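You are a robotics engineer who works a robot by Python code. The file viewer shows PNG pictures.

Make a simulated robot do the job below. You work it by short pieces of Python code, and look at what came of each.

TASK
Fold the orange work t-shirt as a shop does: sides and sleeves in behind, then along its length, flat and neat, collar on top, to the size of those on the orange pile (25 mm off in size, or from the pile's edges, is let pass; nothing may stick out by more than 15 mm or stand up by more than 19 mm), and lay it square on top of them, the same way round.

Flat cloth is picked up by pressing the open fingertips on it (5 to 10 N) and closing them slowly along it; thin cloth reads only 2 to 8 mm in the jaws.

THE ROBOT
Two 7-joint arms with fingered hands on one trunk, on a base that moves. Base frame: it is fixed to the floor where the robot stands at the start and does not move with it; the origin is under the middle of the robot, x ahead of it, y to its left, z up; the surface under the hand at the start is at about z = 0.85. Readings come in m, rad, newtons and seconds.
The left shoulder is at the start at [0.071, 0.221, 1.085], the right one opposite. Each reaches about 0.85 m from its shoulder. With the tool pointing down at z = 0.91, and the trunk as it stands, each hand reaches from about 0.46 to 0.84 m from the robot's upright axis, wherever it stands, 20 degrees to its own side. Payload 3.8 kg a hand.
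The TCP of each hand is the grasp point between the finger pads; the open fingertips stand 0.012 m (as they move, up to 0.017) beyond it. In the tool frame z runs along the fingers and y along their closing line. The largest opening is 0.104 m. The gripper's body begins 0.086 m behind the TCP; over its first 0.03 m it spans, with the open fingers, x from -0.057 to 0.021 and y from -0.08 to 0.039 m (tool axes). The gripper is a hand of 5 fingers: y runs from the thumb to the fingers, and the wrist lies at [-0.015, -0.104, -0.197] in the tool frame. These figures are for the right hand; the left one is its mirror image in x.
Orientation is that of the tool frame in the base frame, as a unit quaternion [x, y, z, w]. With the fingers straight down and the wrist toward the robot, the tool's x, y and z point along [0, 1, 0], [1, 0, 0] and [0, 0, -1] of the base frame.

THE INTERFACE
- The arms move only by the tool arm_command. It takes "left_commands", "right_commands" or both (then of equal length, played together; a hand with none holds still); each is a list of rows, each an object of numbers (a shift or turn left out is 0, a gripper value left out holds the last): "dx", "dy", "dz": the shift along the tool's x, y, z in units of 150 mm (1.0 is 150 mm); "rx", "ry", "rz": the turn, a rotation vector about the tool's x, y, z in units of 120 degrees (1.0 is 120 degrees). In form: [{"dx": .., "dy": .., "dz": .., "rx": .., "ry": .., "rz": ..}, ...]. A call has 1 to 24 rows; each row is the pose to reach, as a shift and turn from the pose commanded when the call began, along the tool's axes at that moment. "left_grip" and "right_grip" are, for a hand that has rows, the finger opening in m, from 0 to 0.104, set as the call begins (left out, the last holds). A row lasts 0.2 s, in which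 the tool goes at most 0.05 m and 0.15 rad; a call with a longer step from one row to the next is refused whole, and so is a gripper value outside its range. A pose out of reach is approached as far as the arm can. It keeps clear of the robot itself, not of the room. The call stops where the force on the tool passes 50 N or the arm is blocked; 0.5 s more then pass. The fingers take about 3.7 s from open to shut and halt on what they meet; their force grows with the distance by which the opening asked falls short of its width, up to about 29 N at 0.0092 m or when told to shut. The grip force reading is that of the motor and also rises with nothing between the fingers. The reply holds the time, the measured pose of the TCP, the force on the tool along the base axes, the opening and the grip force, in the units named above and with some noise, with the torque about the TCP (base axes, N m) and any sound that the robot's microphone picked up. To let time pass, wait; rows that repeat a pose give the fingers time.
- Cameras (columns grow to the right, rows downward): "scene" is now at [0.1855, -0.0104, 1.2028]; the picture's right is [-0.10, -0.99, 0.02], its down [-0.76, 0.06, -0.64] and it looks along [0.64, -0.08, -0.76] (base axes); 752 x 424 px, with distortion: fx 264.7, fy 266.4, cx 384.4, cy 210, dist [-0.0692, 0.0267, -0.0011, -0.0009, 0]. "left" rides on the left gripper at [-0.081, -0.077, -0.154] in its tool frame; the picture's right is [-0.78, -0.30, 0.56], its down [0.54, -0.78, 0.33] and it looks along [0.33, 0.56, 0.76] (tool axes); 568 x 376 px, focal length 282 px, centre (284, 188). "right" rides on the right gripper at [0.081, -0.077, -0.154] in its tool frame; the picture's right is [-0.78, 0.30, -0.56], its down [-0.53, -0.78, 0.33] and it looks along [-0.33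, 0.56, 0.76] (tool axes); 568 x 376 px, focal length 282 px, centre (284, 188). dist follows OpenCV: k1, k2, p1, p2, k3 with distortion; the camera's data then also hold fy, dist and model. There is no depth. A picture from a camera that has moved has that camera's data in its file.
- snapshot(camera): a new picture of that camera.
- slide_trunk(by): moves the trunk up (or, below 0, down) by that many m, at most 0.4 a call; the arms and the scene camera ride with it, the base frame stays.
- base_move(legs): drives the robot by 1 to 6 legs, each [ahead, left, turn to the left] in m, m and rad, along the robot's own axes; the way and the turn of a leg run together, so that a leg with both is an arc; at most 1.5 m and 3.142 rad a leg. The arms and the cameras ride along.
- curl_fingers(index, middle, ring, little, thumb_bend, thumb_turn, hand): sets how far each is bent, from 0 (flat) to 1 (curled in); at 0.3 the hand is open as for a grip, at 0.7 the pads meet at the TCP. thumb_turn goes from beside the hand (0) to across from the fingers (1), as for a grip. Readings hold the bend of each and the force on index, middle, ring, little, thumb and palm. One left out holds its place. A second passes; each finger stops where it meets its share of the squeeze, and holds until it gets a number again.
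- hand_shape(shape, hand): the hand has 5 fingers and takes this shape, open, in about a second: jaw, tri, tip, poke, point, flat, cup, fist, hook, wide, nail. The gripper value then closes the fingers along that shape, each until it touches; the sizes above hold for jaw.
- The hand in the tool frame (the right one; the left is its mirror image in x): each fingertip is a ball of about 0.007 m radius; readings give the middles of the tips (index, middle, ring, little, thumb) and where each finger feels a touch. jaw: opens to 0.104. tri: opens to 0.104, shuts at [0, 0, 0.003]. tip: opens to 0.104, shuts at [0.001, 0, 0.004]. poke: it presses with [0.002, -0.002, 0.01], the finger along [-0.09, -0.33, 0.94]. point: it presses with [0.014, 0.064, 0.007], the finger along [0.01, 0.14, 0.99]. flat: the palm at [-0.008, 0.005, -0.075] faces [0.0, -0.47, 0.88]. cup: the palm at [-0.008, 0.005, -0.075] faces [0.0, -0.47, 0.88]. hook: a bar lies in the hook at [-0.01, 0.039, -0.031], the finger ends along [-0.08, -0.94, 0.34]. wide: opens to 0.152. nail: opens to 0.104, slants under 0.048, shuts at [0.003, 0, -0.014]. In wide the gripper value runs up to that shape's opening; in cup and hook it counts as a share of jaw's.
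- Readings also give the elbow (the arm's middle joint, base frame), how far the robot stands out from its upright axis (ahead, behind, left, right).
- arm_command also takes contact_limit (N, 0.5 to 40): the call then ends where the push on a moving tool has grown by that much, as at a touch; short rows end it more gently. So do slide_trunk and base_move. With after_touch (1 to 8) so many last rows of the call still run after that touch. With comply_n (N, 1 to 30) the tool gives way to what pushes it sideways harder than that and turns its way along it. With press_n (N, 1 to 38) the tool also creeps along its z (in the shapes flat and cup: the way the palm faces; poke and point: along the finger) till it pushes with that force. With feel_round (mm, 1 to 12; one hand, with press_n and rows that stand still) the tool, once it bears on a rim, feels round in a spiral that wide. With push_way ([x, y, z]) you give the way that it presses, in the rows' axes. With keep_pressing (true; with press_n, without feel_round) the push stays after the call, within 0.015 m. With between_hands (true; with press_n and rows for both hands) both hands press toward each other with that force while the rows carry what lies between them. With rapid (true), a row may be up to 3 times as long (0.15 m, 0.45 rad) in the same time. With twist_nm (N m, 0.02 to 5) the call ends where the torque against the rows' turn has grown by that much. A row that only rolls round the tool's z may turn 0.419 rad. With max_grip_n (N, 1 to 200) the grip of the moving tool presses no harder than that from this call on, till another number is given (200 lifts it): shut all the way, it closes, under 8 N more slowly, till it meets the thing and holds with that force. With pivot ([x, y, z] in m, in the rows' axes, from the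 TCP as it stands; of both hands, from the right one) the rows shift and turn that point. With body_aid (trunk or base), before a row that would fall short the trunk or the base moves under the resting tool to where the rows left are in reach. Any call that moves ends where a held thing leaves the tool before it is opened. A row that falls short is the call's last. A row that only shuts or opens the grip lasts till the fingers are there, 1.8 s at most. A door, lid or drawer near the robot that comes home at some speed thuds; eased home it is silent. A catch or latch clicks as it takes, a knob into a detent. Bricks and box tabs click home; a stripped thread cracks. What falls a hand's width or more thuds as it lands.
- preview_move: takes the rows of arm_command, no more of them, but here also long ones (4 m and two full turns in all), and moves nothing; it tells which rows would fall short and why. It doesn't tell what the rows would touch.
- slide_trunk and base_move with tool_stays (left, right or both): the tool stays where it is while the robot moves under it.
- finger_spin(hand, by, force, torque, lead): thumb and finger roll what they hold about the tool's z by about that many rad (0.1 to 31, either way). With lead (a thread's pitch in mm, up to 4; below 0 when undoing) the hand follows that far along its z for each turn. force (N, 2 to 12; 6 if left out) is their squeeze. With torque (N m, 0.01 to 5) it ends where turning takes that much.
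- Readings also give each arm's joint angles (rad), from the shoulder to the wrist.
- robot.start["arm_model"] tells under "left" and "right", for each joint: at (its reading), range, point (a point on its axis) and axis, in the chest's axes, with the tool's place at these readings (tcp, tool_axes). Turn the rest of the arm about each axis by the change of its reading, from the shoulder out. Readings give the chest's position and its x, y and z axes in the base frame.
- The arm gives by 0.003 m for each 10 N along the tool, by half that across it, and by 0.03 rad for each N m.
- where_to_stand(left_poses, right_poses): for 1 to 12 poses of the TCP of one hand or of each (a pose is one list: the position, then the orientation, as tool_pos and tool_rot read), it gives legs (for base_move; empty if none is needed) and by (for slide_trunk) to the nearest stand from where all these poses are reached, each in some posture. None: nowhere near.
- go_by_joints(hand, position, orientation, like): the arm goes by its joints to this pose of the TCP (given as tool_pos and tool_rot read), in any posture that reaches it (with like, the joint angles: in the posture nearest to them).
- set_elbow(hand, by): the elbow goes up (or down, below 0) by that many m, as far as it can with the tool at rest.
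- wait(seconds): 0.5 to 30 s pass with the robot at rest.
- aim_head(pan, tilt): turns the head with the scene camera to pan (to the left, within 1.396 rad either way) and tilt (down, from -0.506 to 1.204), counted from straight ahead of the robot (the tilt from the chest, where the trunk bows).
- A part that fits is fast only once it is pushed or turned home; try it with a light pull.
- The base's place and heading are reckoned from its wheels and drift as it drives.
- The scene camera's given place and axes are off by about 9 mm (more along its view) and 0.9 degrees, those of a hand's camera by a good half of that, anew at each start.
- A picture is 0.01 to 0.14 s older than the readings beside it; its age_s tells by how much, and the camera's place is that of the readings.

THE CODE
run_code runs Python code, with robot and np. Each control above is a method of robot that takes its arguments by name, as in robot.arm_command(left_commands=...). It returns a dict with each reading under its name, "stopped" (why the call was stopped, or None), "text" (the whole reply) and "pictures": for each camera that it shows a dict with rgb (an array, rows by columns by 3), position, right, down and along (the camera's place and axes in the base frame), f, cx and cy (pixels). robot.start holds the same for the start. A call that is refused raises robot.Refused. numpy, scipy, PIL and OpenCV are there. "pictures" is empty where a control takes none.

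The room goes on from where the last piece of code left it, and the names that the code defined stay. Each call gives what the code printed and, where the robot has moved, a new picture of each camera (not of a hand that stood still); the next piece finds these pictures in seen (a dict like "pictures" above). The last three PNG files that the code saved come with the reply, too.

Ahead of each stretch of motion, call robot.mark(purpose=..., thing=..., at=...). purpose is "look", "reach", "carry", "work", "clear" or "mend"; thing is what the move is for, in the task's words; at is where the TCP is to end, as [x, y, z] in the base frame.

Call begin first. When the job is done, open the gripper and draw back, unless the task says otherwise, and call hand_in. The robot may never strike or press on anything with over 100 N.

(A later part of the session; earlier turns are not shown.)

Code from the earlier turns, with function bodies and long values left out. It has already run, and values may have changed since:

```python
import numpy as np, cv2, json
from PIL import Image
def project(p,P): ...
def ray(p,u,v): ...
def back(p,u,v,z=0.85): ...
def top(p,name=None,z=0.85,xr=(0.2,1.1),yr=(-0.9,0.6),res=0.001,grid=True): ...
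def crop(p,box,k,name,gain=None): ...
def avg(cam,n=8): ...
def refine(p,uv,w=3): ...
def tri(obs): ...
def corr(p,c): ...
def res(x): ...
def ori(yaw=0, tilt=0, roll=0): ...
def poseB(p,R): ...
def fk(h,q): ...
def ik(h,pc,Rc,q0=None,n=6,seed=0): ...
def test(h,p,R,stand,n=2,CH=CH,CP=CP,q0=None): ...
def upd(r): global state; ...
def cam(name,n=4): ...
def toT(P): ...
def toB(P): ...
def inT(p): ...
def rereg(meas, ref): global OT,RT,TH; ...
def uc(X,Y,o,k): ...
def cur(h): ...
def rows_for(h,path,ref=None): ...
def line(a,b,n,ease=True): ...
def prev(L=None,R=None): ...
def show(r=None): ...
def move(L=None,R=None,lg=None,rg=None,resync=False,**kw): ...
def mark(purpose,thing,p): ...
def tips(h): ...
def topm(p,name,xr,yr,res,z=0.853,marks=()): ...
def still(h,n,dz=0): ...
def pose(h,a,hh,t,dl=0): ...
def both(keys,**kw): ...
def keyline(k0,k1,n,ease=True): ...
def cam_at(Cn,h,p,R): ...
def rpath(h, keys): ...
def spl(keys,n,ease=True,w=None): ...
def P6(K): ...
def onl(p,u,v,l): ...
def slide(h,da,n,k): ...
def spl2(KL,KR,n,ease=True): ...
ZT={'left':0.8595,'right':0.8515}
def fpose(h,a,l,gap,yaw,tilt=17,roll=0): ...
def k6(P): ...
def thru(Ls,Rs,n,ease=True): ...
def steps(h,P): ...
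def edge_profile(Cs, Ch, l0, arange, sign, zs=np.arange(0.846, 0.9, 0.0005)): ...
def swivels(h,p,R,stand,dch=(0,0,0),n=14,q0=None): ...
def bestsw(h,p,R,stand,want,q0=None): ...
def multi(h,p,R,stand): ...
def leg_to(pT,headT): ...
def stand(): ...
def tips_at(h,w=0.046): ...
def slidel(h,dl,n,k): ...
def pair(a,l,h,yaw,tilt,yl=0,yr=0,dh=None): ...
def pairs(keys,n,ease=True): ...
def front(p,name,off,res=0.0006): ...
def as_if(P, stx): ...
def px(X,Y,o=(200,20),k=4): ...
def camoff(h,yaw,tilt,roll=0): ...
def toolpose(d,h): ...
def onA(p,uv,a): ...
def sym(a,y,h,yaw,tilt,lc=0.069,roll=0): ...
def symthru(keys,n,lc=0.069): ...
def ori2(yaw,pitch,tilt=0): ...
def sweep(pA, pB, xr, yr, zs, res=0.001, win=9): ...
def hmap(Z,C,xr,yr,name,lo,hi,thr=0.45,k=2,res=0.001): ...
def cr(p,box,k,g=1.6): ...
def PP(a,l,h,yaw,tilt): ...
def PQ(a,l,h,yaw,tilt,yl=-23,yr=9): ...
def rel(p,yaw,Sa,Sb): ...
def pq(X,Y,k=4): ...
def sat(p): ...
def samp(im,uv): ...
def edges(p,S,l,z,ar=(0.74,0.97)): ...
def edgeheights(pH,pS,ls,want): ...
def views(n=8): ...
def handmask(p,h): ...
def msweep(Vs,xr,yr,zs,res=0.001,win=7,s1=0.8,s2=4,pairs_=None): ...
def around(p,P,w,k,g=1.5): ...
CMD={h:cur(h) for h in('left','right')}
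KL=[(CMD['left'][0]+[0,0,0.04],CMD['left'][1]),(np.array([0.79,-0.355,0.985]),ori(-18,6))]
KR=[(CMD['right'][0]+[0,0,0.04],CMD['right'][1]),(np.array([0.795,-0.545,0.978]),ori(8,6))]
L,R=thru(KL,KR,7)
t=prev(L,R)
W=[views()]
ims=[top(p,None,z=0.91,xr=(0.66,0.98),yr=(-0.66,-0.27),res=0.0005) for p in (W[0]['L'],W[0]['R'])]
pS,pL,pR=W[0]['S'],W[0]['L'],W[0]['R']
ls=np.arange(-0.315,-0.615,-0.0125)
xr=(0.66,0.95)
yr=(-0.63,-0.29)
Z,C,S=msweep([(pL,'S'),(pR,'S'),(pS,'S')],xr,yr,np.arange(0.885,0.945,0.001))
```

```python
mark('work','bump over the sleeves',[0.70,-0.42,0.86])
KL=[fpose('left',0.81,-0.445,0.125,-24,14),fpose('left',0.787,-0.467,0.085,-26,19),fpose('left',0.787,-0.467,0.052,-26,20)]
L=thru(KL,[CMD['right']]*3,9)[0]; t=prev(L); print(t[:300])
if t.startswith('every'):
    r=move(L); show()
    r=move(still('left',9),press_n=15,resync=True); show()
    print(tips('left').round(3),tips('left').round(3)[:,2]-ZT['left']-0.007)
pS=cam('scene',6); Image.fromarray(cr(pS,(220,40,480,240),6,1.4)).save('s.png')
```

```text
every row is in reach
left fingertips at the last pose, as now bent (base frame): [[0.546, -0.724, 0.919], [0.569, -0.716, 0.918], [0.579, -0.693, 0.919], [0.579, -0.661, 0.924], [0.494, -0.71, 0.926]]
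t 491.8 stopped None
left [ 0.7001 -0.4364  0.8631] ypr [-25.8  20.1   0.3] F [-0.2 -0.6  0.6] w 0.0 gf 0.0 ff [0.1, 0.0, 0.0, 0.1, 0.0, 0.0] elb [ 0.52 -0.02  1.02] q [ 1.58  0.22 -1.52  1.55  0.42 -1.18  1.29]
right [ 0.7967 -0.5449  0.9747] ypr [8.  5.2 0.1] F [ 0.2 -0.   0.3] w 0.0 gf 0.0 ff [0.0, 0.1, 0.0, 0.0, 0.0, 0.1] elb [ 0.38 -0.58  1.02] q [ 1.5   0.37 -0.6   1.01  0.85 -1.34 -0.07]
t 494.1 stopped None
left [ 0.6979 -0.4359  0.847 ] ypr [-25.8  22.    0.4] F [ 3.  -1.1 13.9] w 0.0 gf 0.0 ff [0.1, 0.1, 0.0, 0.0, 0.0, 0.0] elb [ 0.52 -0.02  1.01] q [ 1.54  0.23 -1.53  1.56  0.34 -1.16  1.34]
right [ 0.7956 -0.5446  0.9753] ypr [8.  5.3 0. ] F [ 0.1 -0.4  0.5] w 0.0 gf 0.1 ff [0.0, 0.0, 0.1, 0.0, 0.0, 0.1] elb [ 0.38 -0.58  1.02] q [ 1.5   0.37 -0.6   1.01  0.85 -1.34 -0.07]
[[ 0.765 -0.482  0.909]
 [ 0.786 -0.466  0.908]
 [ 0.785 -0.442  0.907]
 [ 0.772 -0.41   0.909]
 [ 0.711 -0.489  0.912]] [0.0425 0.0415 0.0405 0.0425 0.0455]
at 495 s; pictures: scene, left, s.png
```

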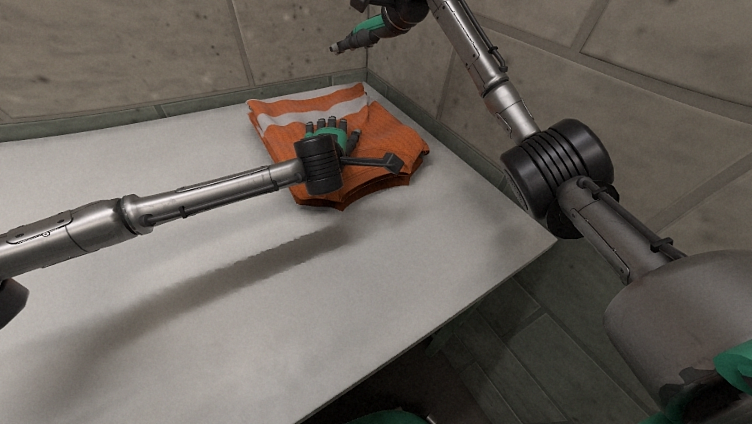

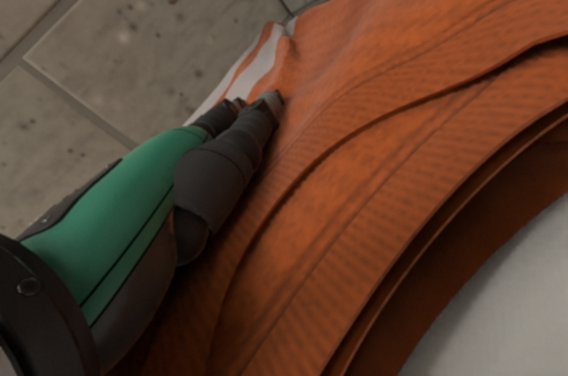

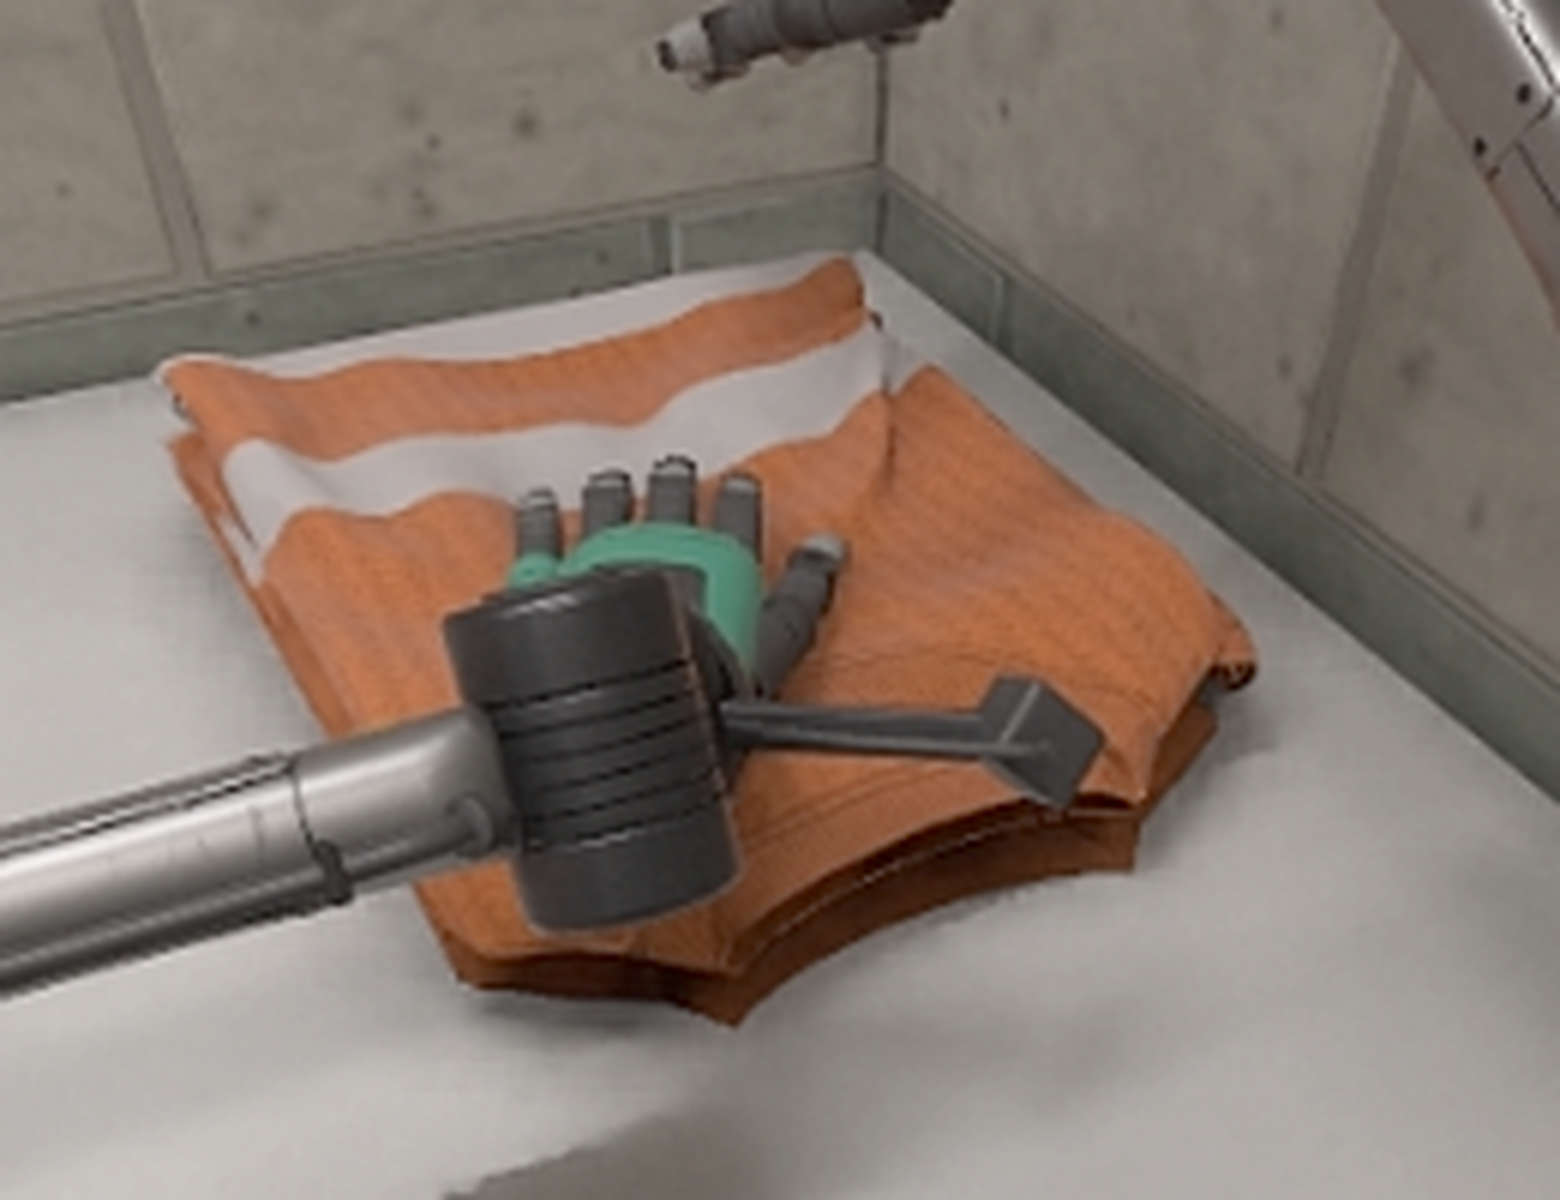

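```python
mark('work','left side of the orange work t-shirt',[0.73,-0.34,0.855])
KL=[fpose('left',0.787,-0.465,0.085,-26,20),fpose('left',0.805,-0.42,0.10,-18,20),fpose('left',0.83,-0.372,0.085,-10,20),fpose('left',0.83,-0.368,0.054,-10,20)]
L=thru(KL,[CMD['right']]*4,10)[0]; t=prev(L); print(t[:60])
if t.startswith('every'):
    r=move(L)
    r=move(still('left',8),press_n=15,resync=True); show()
    print(tips('left').round(3)[:,2]-ZT['left']-0.007)
pS=cam('scene',8); pR=cam('right',8); Image.fromarray(cr(pS,(220,40,480,240),6,1.4)).save('s.png')
SH_=None
edgeheights(pR,pS,np.arange(-0.44,-0.53,-0.0125),[(0.79,1),(0.835,-1)])
Image.fromarray(np.hstack([top(p,None,z=0.92,xr=(0.66,0.9),yr=(-0.6,-0.36),res=0.0004) for p in (W[0]['R'],pR)])).save('c.png')
```

```text
every row is in reach
left fingertips at the last pose, as n
t 499.5 stopped None
left [ 0.735  -0.3621  0.8497] ypr [-10.3  20.3   0.3] F [ 4.  -1.5 14.8] w 0.096 gf 0.1 ff [0.1, 0.0, 0.1, 0.0, 0.0, 0.0] elb [0.52 0.01 1.01] q [ 1.54  0.32 -1.51  1.59  0.35 -1.35  1.44]
right [ 0.7955 -0.5446  0.9752] ypr [8.  5.3 0. ] F [ 0.5 -0.2  0.5] w 0.0 gf 0.1 ff [0.0, 0.1, 0.0, 0.0, 0.0, 0.0] elb [ 0.38 -0.57  1.02] q [ 1.5   0.37 -0.6   1.01  0.85 -1.33 -0.07]
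[0.0415 0.0405 0.0415 0.0435 0.0475]
-0.440 a0.791 z 49 | a0.837 z 52
-0.453 a0.791 z 55 | a0.834 z 55
-0.465 a0.788 z 60 | a0.834 z 52
-0.478 a0.789 z 55 | a0.839 z 47
-0.490 a0.790 z 52 | a0.841 z 51
-0.503 a0.790 z 53 | a0.839 z 57
-0.515 a0.790 z 53 | a0.839 z 58
-0.528 a0.792 z 50 | a0.839 z 58
at 500 s; pictures: scene, left, s.png, c.png
```

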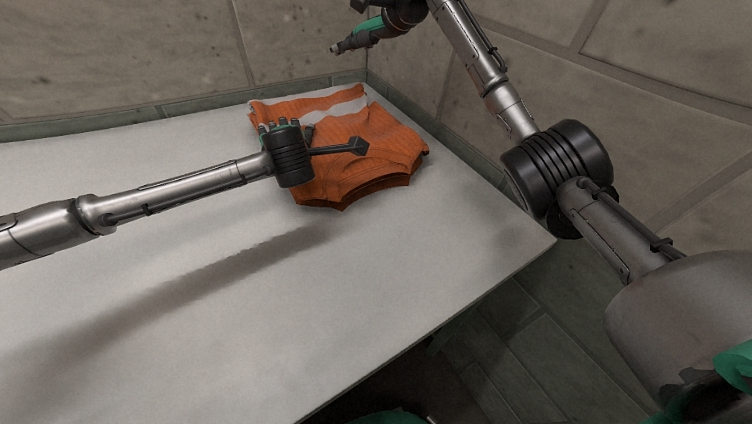

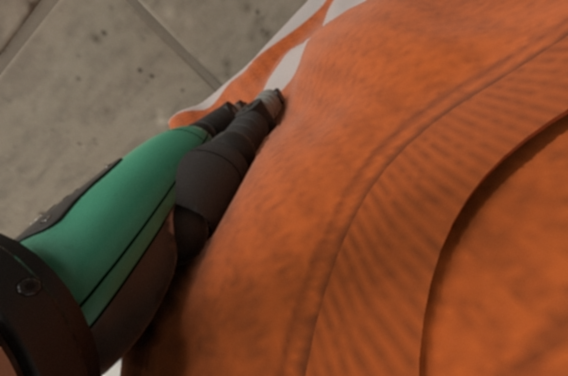

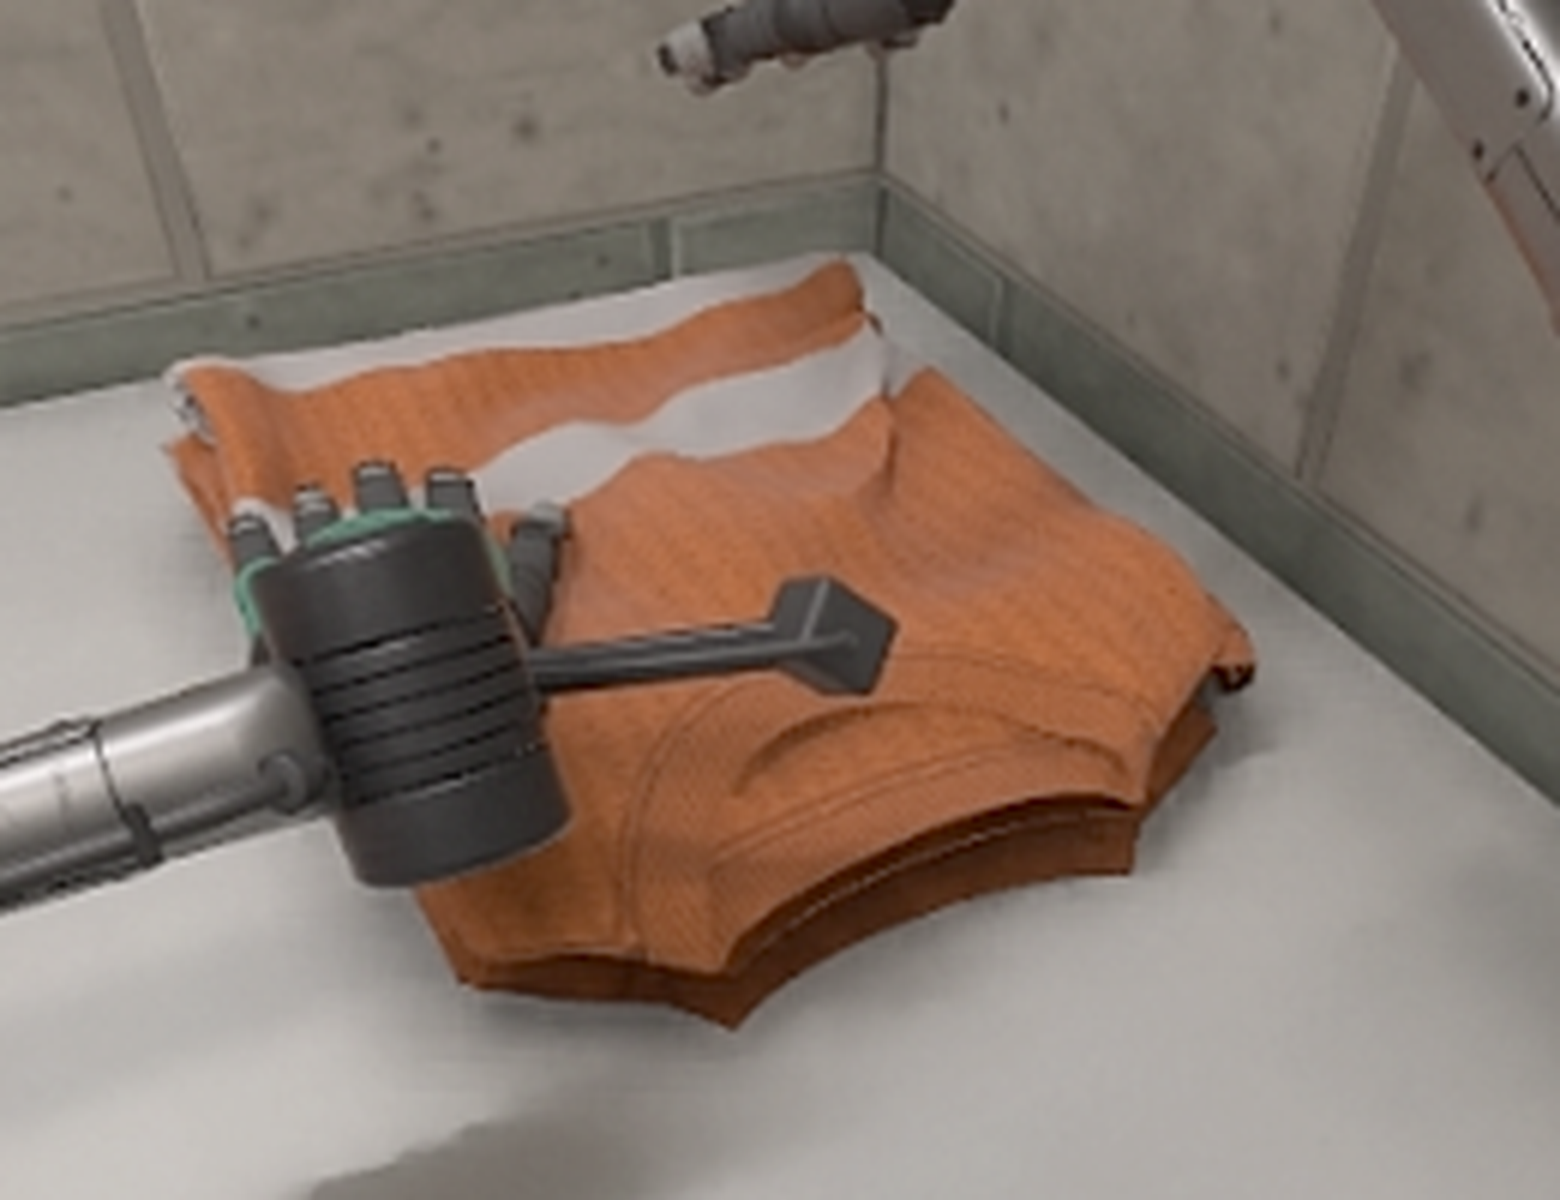

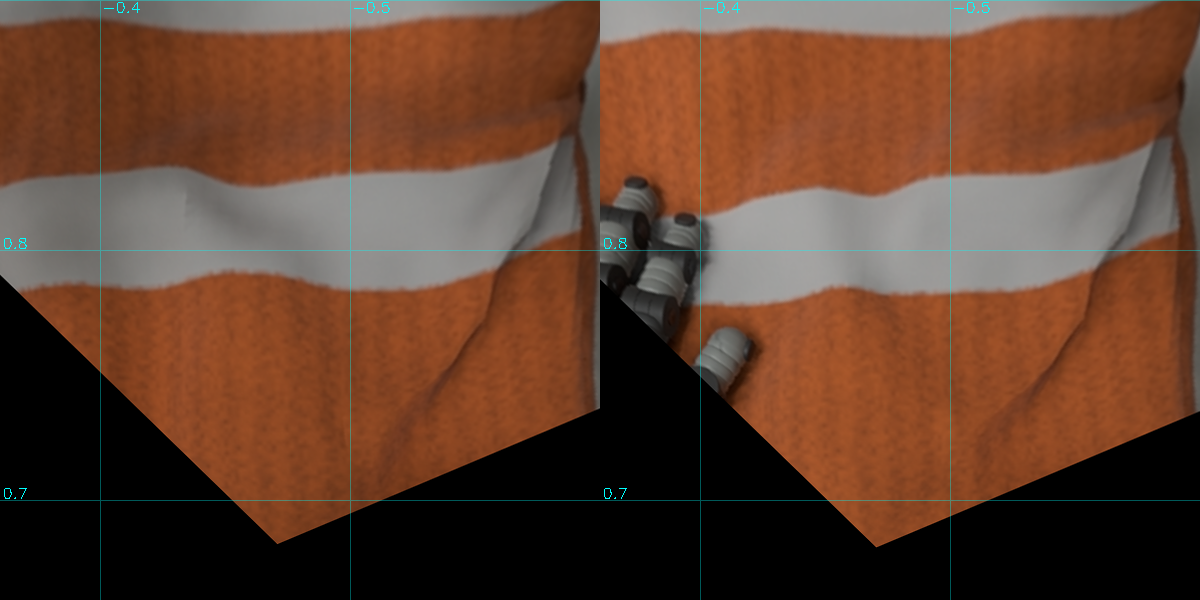

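```python
mark('work','left shoulder of the orange work t-shirt',[0.635,-0.33,0.855])
KL=[fpose('left',0.828,-0.368,0.085,-10,20),fpose('left',0.775,-0.37,0.10,-20,20),fpose('left',0.725,-0.378,0.085,-28,20),fpose('left',0.722,-0.378,0.054,-28,20)]
L=thru(KL,[CMD['right']]*4,10)[0]; t=prev(L); print(t[:200])
if t.startswith('every'):
    r=move(L)
    r=move(still('left',8),press_n=15,resync=True); show()
    print(tips('left').round(3)[:,2]-ZT['left']-0.007)
    mark('look','orange work t-shirt on the pile',[0.68,-0.37,1.02])
    KL=[(CMD['left'][0]+[0,0,0.05],CMD['left'][1]),(np.array([0.675,-0.365,1.02]),ori(-26,2))]
    L=thru(KL,[CMD['right']]*2,7)[0]; t=prev(L); print(t[:200])
    if t.startswith('every'): r=move(L); show()
W2=[views()]
Image.fromarray(cr(W2[0]['S'],(220,40,480,240),6,1.4)).save('s.png')
ims=[top(p,None,z=0.91,xr=(0.52,0.98),yr=(-0.66,-0.27),res=0.0006) for p in (W2[0]['L'],W2[0]['R'])]
Image.fromarray(np.hstack(ims)).save('c.png')
```

```text
every row is in reach
left fingertips at the last pose, as now bent (base frame): [[0.516, -0.617, 0.911], [0.541, -0.61, 0.909], [0.551, -0.587, 0.909], [0.551, -0.556, 0.916], [0.466, -0.602, 0.922]
t 504.7 stopped None
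left [ 0.6333 -0.3442  0.8511] ypr [-27.5  20.2  -0.6] F [ 4.4 -2.1 14.2] w 0.096 gf 0.1 ff [0.0, 0.0, 0.1, 0.0, 0.0, 0.1] elb [0.51 0.08 1.  ] q [ 1.48  0.57 -1.51  2.05  0.33 -1.28  1.36]
right [ 0.7958 -0.5449  0.9751] ypr [8.  5.1 0. ] F [0.1 0.3 0.5] w 0.0 gf 0.0 ff [0.1, 0.1, 0.0, 0.0, 0.0, 0.0] elb [ 0.38 -0.58  1.02] q [ 1.5   0.37 -0.6   1.01  0.85 -1.34 -0.07]
[0.0435 0.0425 0.0425 0.0445 0.0495]
every row is in reach
left fingertips at the last pose, as now bent (base frame): [[0.562, -0.662, 1.033], [0.585, -0.655, 1.029], [0.595, -0.633, 1.032], [0.596, -0.602, 1.044], [0.514, -0.653, 1.055
t 507.0 stopped None
left [ 0.6787 -0.3663  1.0085] ypr [-26.3  -0.4   0. ] F [ 0.  -0.3 -0.1] w 0.0 gf 0.1 ff [0.1, 0.0, 0.0, 0.0, 0.0, 0.0] elb [ 0.53 -0.    1.1 ] q [ 1.82  0.29 -1.23  1.51  1.05 -1.53  0.91]
right [ 0.7965 -0.5449  0.9749] ypr [8.  5.1 0. ] F [0.1 0.1 0.5] w 0.0 gf 0.0 ff [0.1, 0.1, 0.0, 0.1, 0.0, 0.0] elb [ 0.38 -0.58  1.02] q [ 1.5   0.37 -0.6   1.01  0.85 -1.34 -0.07]
at 507 s; pictures: scene, left, s.png, c.png
```

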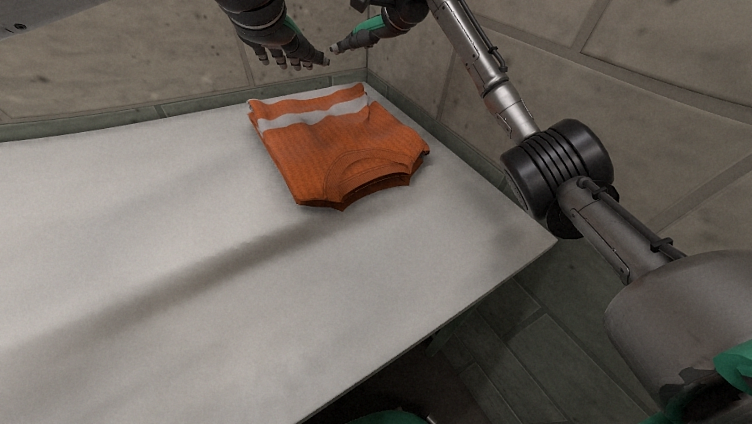

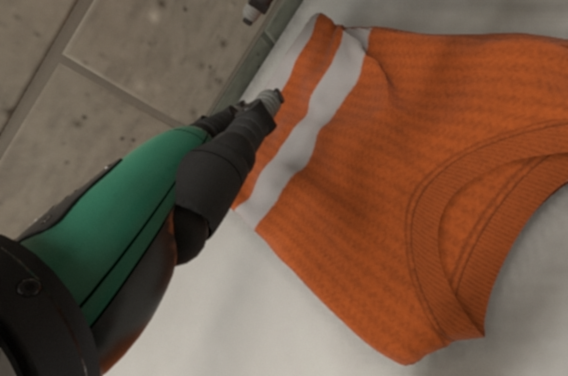

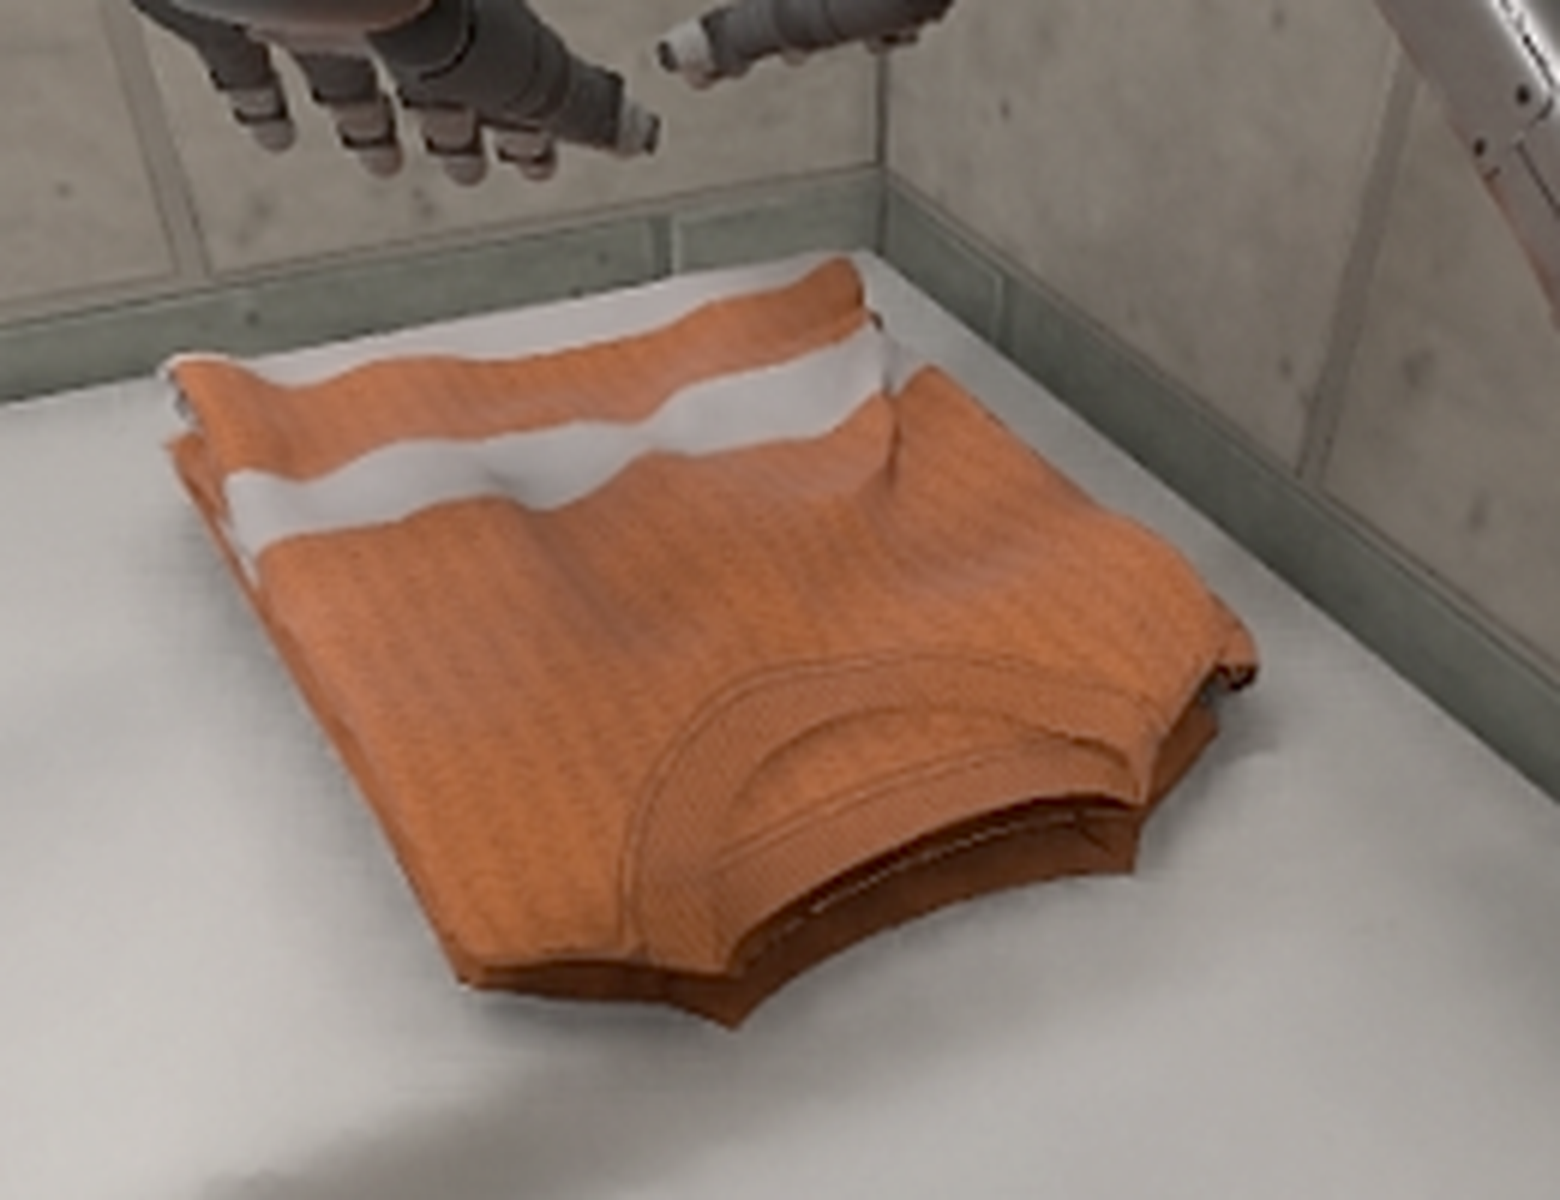

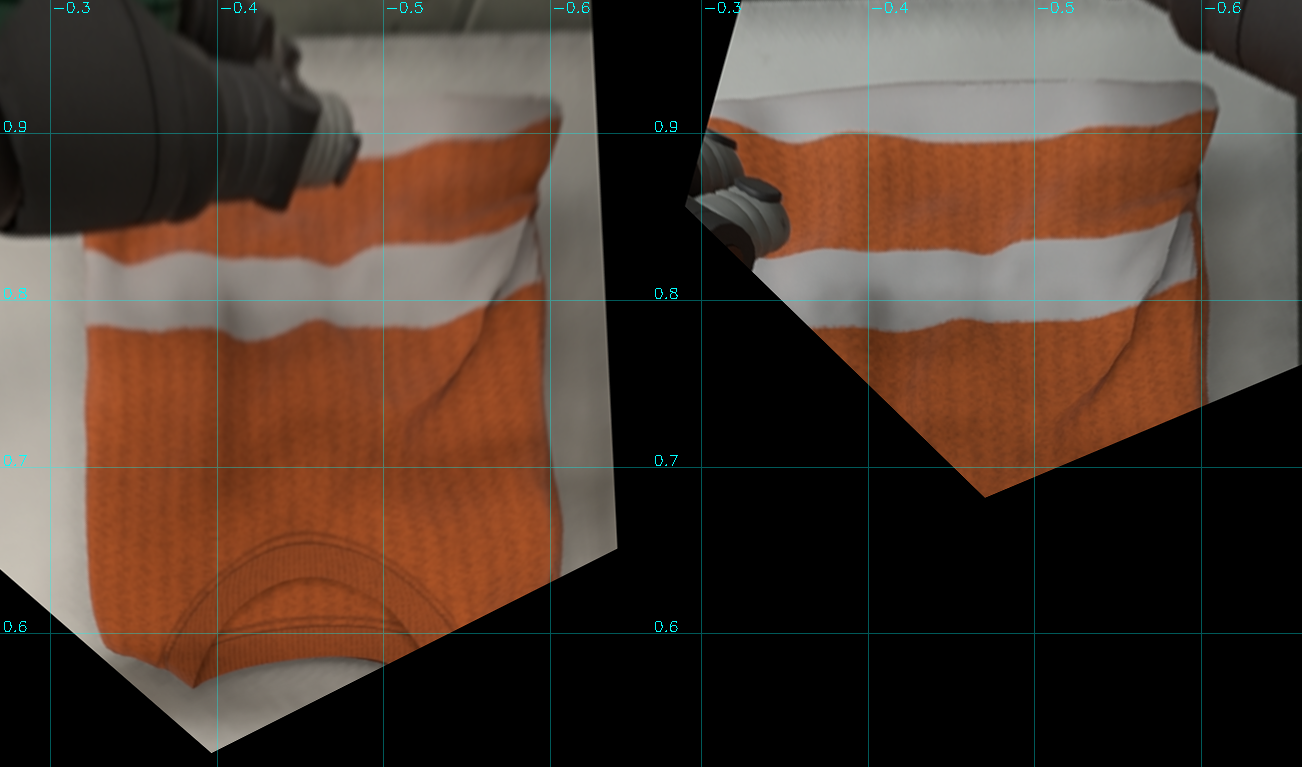

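```python
pS,pL,pR=W2[0]['S'],W2[0]['L'],W2[0]['R']
ls=np.arange(-0.325,-0.605,-0.0125)
print('left cam'); edgeheights(pL,pS,ls,[(0.785,1),(0.83,-1)])
print('right cam'); edgeheights(pR,pS,ls[2:],[(0.785,1),(0.83,-1),(0.897,1)])
xr=(0.55,0.95); yr=(-0.63,-0.29)
Z,C,S=msweep([(pL,'S'),(pR,'S'),(pS,'S')],xr,yr,np.arange(0.885,0.935,0.001),s1=1.2,s2=6,win=8)
im=hmap(Z,C,xr,yr,'s.png',0.88,0.945,thr=0.12,k=3)
```

```text
left cam
-0.325 a0.787 z 57 | a0.827 z 64
-0.338 a0.781 z 63 | a0.821 z 65
-0.350 a0.780 z 62 | a0.824 z 58
-0.363 a0.803 z102 | a0.826 z 60
-0.375 a0.781 z 62 | a0.827 z 63
-0.388 a0.806 z102 | a0.825 z 65
-0.400 a0.781 z 62 | a0.825 z 62
-0.413 a0.781 z 54 | a0.827 z 58
-0.425 a0.784 z 50 | a0.829 z 57
-0.438 a0.786 z 51 | a0.830 z 56
-0.450 a0.788 z 55 | a0.829 z 57
-0.463 a0.787 z 61 | a0.829 z 54
-0.475 a0.785 z 58 | a0.830 z 51
-0.488 a0.788 z 54 | a0.837 z 52
-0.500 a0.789 z 54 | a0.834 z 60
-0.513 a0.789 z 54 | a0.834 z 61
-0.525 a0.790 z 52 | a0.833 z 62
-0.538 a0.792 z 51 | a0.833 z 62
-0.550 a0.794 z 56 | a0.836 z 62
-0.563 a0.796 z 61 | a0.824 z100
-0.575 a0.806 z 54 | a0.842 z 63
-0.588 a0.810 z 59 | a0.850 z 65
-0.600 a0.814 z 55 |    --      
right cam
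-0.350 a0.808 z 98 | a0.831 z 54 | a0.890 z 66
-0.363    --       | a0.834 z 55 | a0.900 z 54
-0.375 a0.809 z101 | a0.832 z 60 | a0.910 z 49
-0.388 a0.783 z 62 | a0.830 z 62 | a0.907 z 53
-0.400 a0.783 z 61 | a0.830 z 60 | a0.903 z 56
-0.413 a0.783 z 54 | a0.834 z 55 | a0.903 z 55
-0.425 a0.787 z 48 | a0.834 z 55 | a0.903 z 53
-0.438 a0.789 z 49 | a0.835 z 53 | a0.904 z 49
-0.450 a0.791 z 53 | a0.834 z 54 | a0.907 z 46
-0.463 a0.788 z 60 | a0.834 z 52 | a0.908 z 45
-0.475 a0.788 z 57 | a0.836 z 48 | a0.909 z 44
-0.488 a0.790 z 53 | a0.844 z 46 | a0.910 z 44
-0.500 a0.790 z 53 | a0.840 z 57 | a0.910 z 44
-0.513 a0.790 z 53 | a0.839 z 58 | a0.913 z 43
-0.525 a0.791 z 51 | a0.839 z 58 | a0.917 z 43
-0.538 a0.793 z 51 | a0.838 z 59 | a0.913 z 50
-0.550 a0.795 z 56 | a0.840 z 60 | a0.911 z 53
-0.563 a0.797 z 60 | a0.842 z 60 | a0.910 z 54
-0.575 a0.806 z 54 | a0.846 z 60 | a0.910 z 54
-0.588 a0.811 z 58 | a0.850 z 64 | a0.913 z 55
-0.600    --       |    --       | a0.914 z 60
at 507 s; pictures: s.png
```

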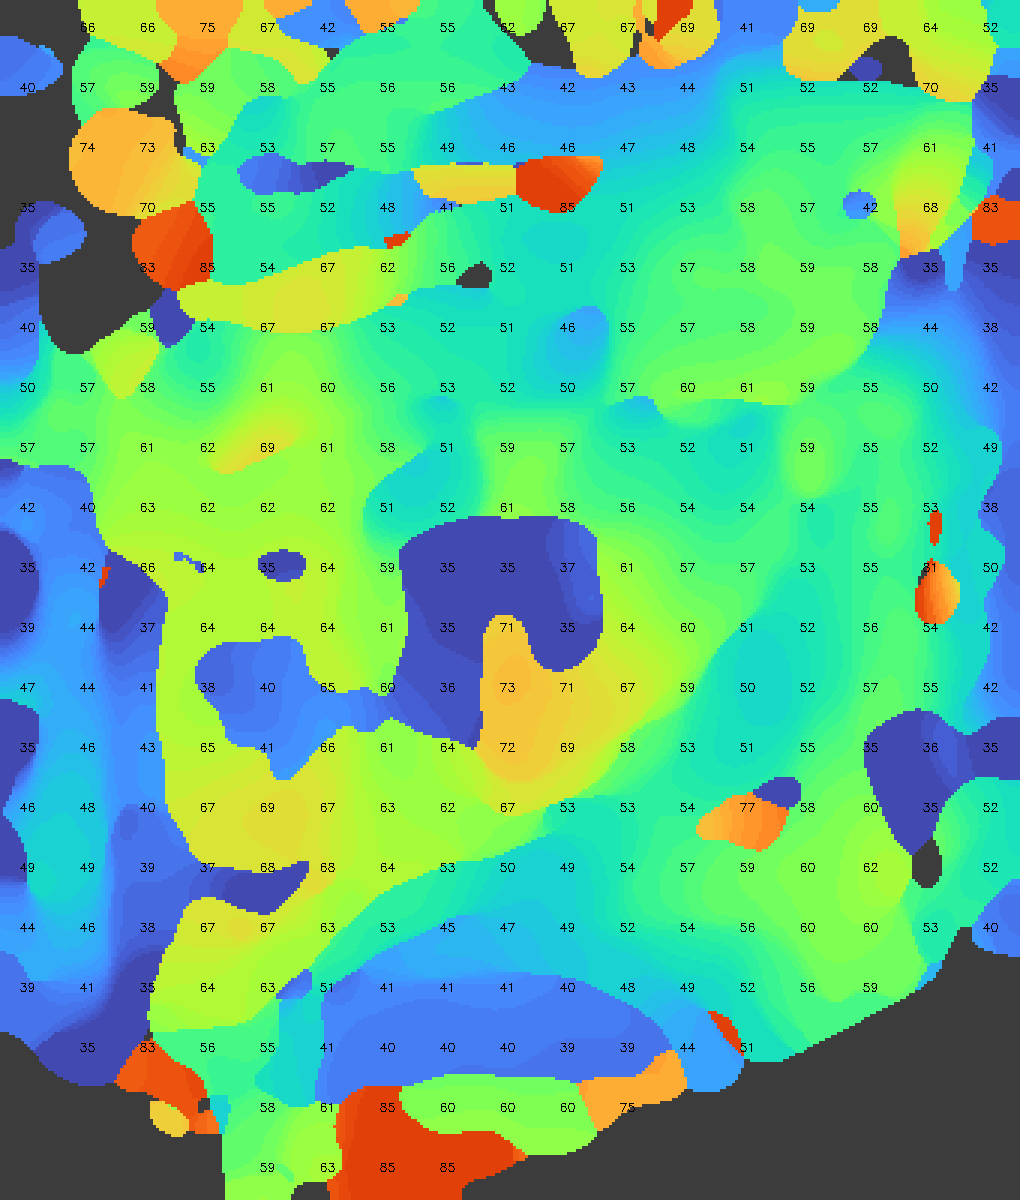

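```python
mark('work','bump over the sleeves',[0.655,-0.43,0.85])
KL=[fpose('left',0.745,-0.452,0.125,-32,11),fpose('left',0.732,-0.474,0.085,-35,18),fpose('left',0.732,-0.474,0.052,-35,19)]
L=thru(KL,[CMD['right']]*3,9)[0]; t=prev(L); print(t[:200])
if t.startswith('every'):
    r=move(L)
    r=move(still('left',10),press_n=20,resync=True); show()
    print(tips('left').round(3),tips('left').round(3)[:,2]-ZT['left']-0.007)
    mark('work','far corners of the orange work t-shirt',[0.81,-0.32,0.855])
    KL=[fpose('left',0.733,-0.472,0.088,-34,19),fpose('left',0.82,-0.41,0.11,-24,19),fpose('left',0.903,-0.345,0.09,-14,19),fpose('left',0.906,-0.338,0.056,-13,19)]
    KR=[CMD['right'],fpose('right',0.905,-0.565,0.125,3,12),fpose('right',0.908,-0.578,0.088,-1,18),fpose('right',0.910,-0.580,0.054,-1,19)]
    KR[0]=(CMD['right'][0]+[0.001,-0.002,-0.003],CMD['right'][1])
    L,R=thru(KL,KR,14); t=prev(L,R); print(t[:200],steps('left',L))
    if t.startswith('every'):
        r=move(L,R); show()
        r=move(still('left',10),still('right',10),press_n=18,resync=True); show()
        print(tips('left').round(3),tips('right').round(3))
pS=cam('scene',6); Image.fromarray(cr(pS,(220,40,480,240),6,1.4)).save('s.png')
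```

```text
every row is in reach
left fingertips at the last pose, as now bent (base frame): [[0.49, -0.708, 0.921], [0.515, -0.703, 0.918], [0.528, -0.683, 0.92], [0.533, -0.651, 0.924], [0.441, -0.687, 0.929]]
t 511.7 stopped None
left [ 0.6474 -0.4291  0.8478] ypr [-35.2  22.2   0.5] F [ 6.1 -4.  19.1] w 0.0 gf 0.1 ff [0.1, 0.0, 0.0, 0.0, 0.0, 0.0] elb [0.51 0.01 1.  ] q [ 1.5   0.34 -1.52  1.77  0.32 -1.13  1.27]
right [ 0.7957 -0.5448  0.9752] ypr [8.  5.3 0. ] F [0.3 0.  0.6] w 0.0 gf 0.0 ff [0.1, 0.0, 0.0, 0.0, 0.0, 0.0] elb [ 0.38 -0.58  1.02] q [ 1.5   0.37 -0.6   1.01  0.85 -1.34 -0.07]
[[ 0.707 -0.485  0.908]
 [ 0.729 -0.474  0.911]
 [ 0.734 -0.449  0.909]
 [ 0.725 -0.417  0.91 ]
 [ 0.653 -0.483  0.913]] [0.0415 0.0445 0.0425 0.0435 0.0465]
every row is in reach
left fingertips at the last pose, as now bent (base frame): [[0.706, -0.651, 0.9], [0.728, -0.638, 0.9], [0.732, -0.614, 0.902], [0.723, -0.582, 0.905], [0.653, -0.65, 0.91]]
rig (np.float64(0.032), 0.055)
t 515.2 stopped None
left [ 0.8103 -0.3273  0.8548] ypr [-13.4  17.2   0.6] F [ 0.  -1.2  6.9] w 0.0 gf 0.0 ff [0.1, 0.0, 0.0, 0.0, 0.0, 0.0] elb [0.52 0.02 1.01] q [ 1.55  0.37 -1.42  1.38  0.48 -1.12  1.18]
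right [ 0.8155 -0.5673  0.857 ] ypr [-0.7 18.2 -0.1] F [ 0.2 -0.   1.9] w 0.0 gf 0.1 ff [0.1, 0.0, 0.0, 0.0, 0.0, 0.1] elb [ 0.33 -0.59  0.94] q [ 1.16  0.44 -0.58  1.18  0.65 -0.9   0.12]
t 517.7 stopped None
left [ 0.81   -0.3269  0.8528] ypr [-13.2  18.8   0.5] F [ 7.6 -4.  18. ] w 0.0 gf 0.0 ff [0.1, 0.1, 0.1, 0.0, 0.0, 0.0] elb [0.52 0.02 1.01] q [ 1.53  0.38 -1.43  1.39  0.44 -1.11  1.21]
right [ 0.8133 -0.5662  0.8444] ypr [-1.1 20.8  0.3] F [ 5.2 -1.2 17.1] w 0.0 gf 0.0 ff [0.0, 0.0, 0.0, 0.1, 0.1, 0.1] elb [ 0.32 -0.59  0.93] q [ 1.1   0.46 -0.57  1.21  0.63 -0.83  0.14]
[[ 0.889 -0.358  0.908]
 [ 0.904 -0.337  0.906]
 [ 0.9   -0.314  0.907]
 [ 0.88  -0.287  0.912]
 [ 0.839 -0.375  0.916]] [[ 0.895 -0.556  0.904]
 [ 0.906 -0.579  0.903]
 [ 0.896 -0.6    0.901]
 [ 0.869 -0.621  0.901]
 [ 0.85  -0.527  0.908]]
at 518 s; pictures: scene, right, left, s.png
```

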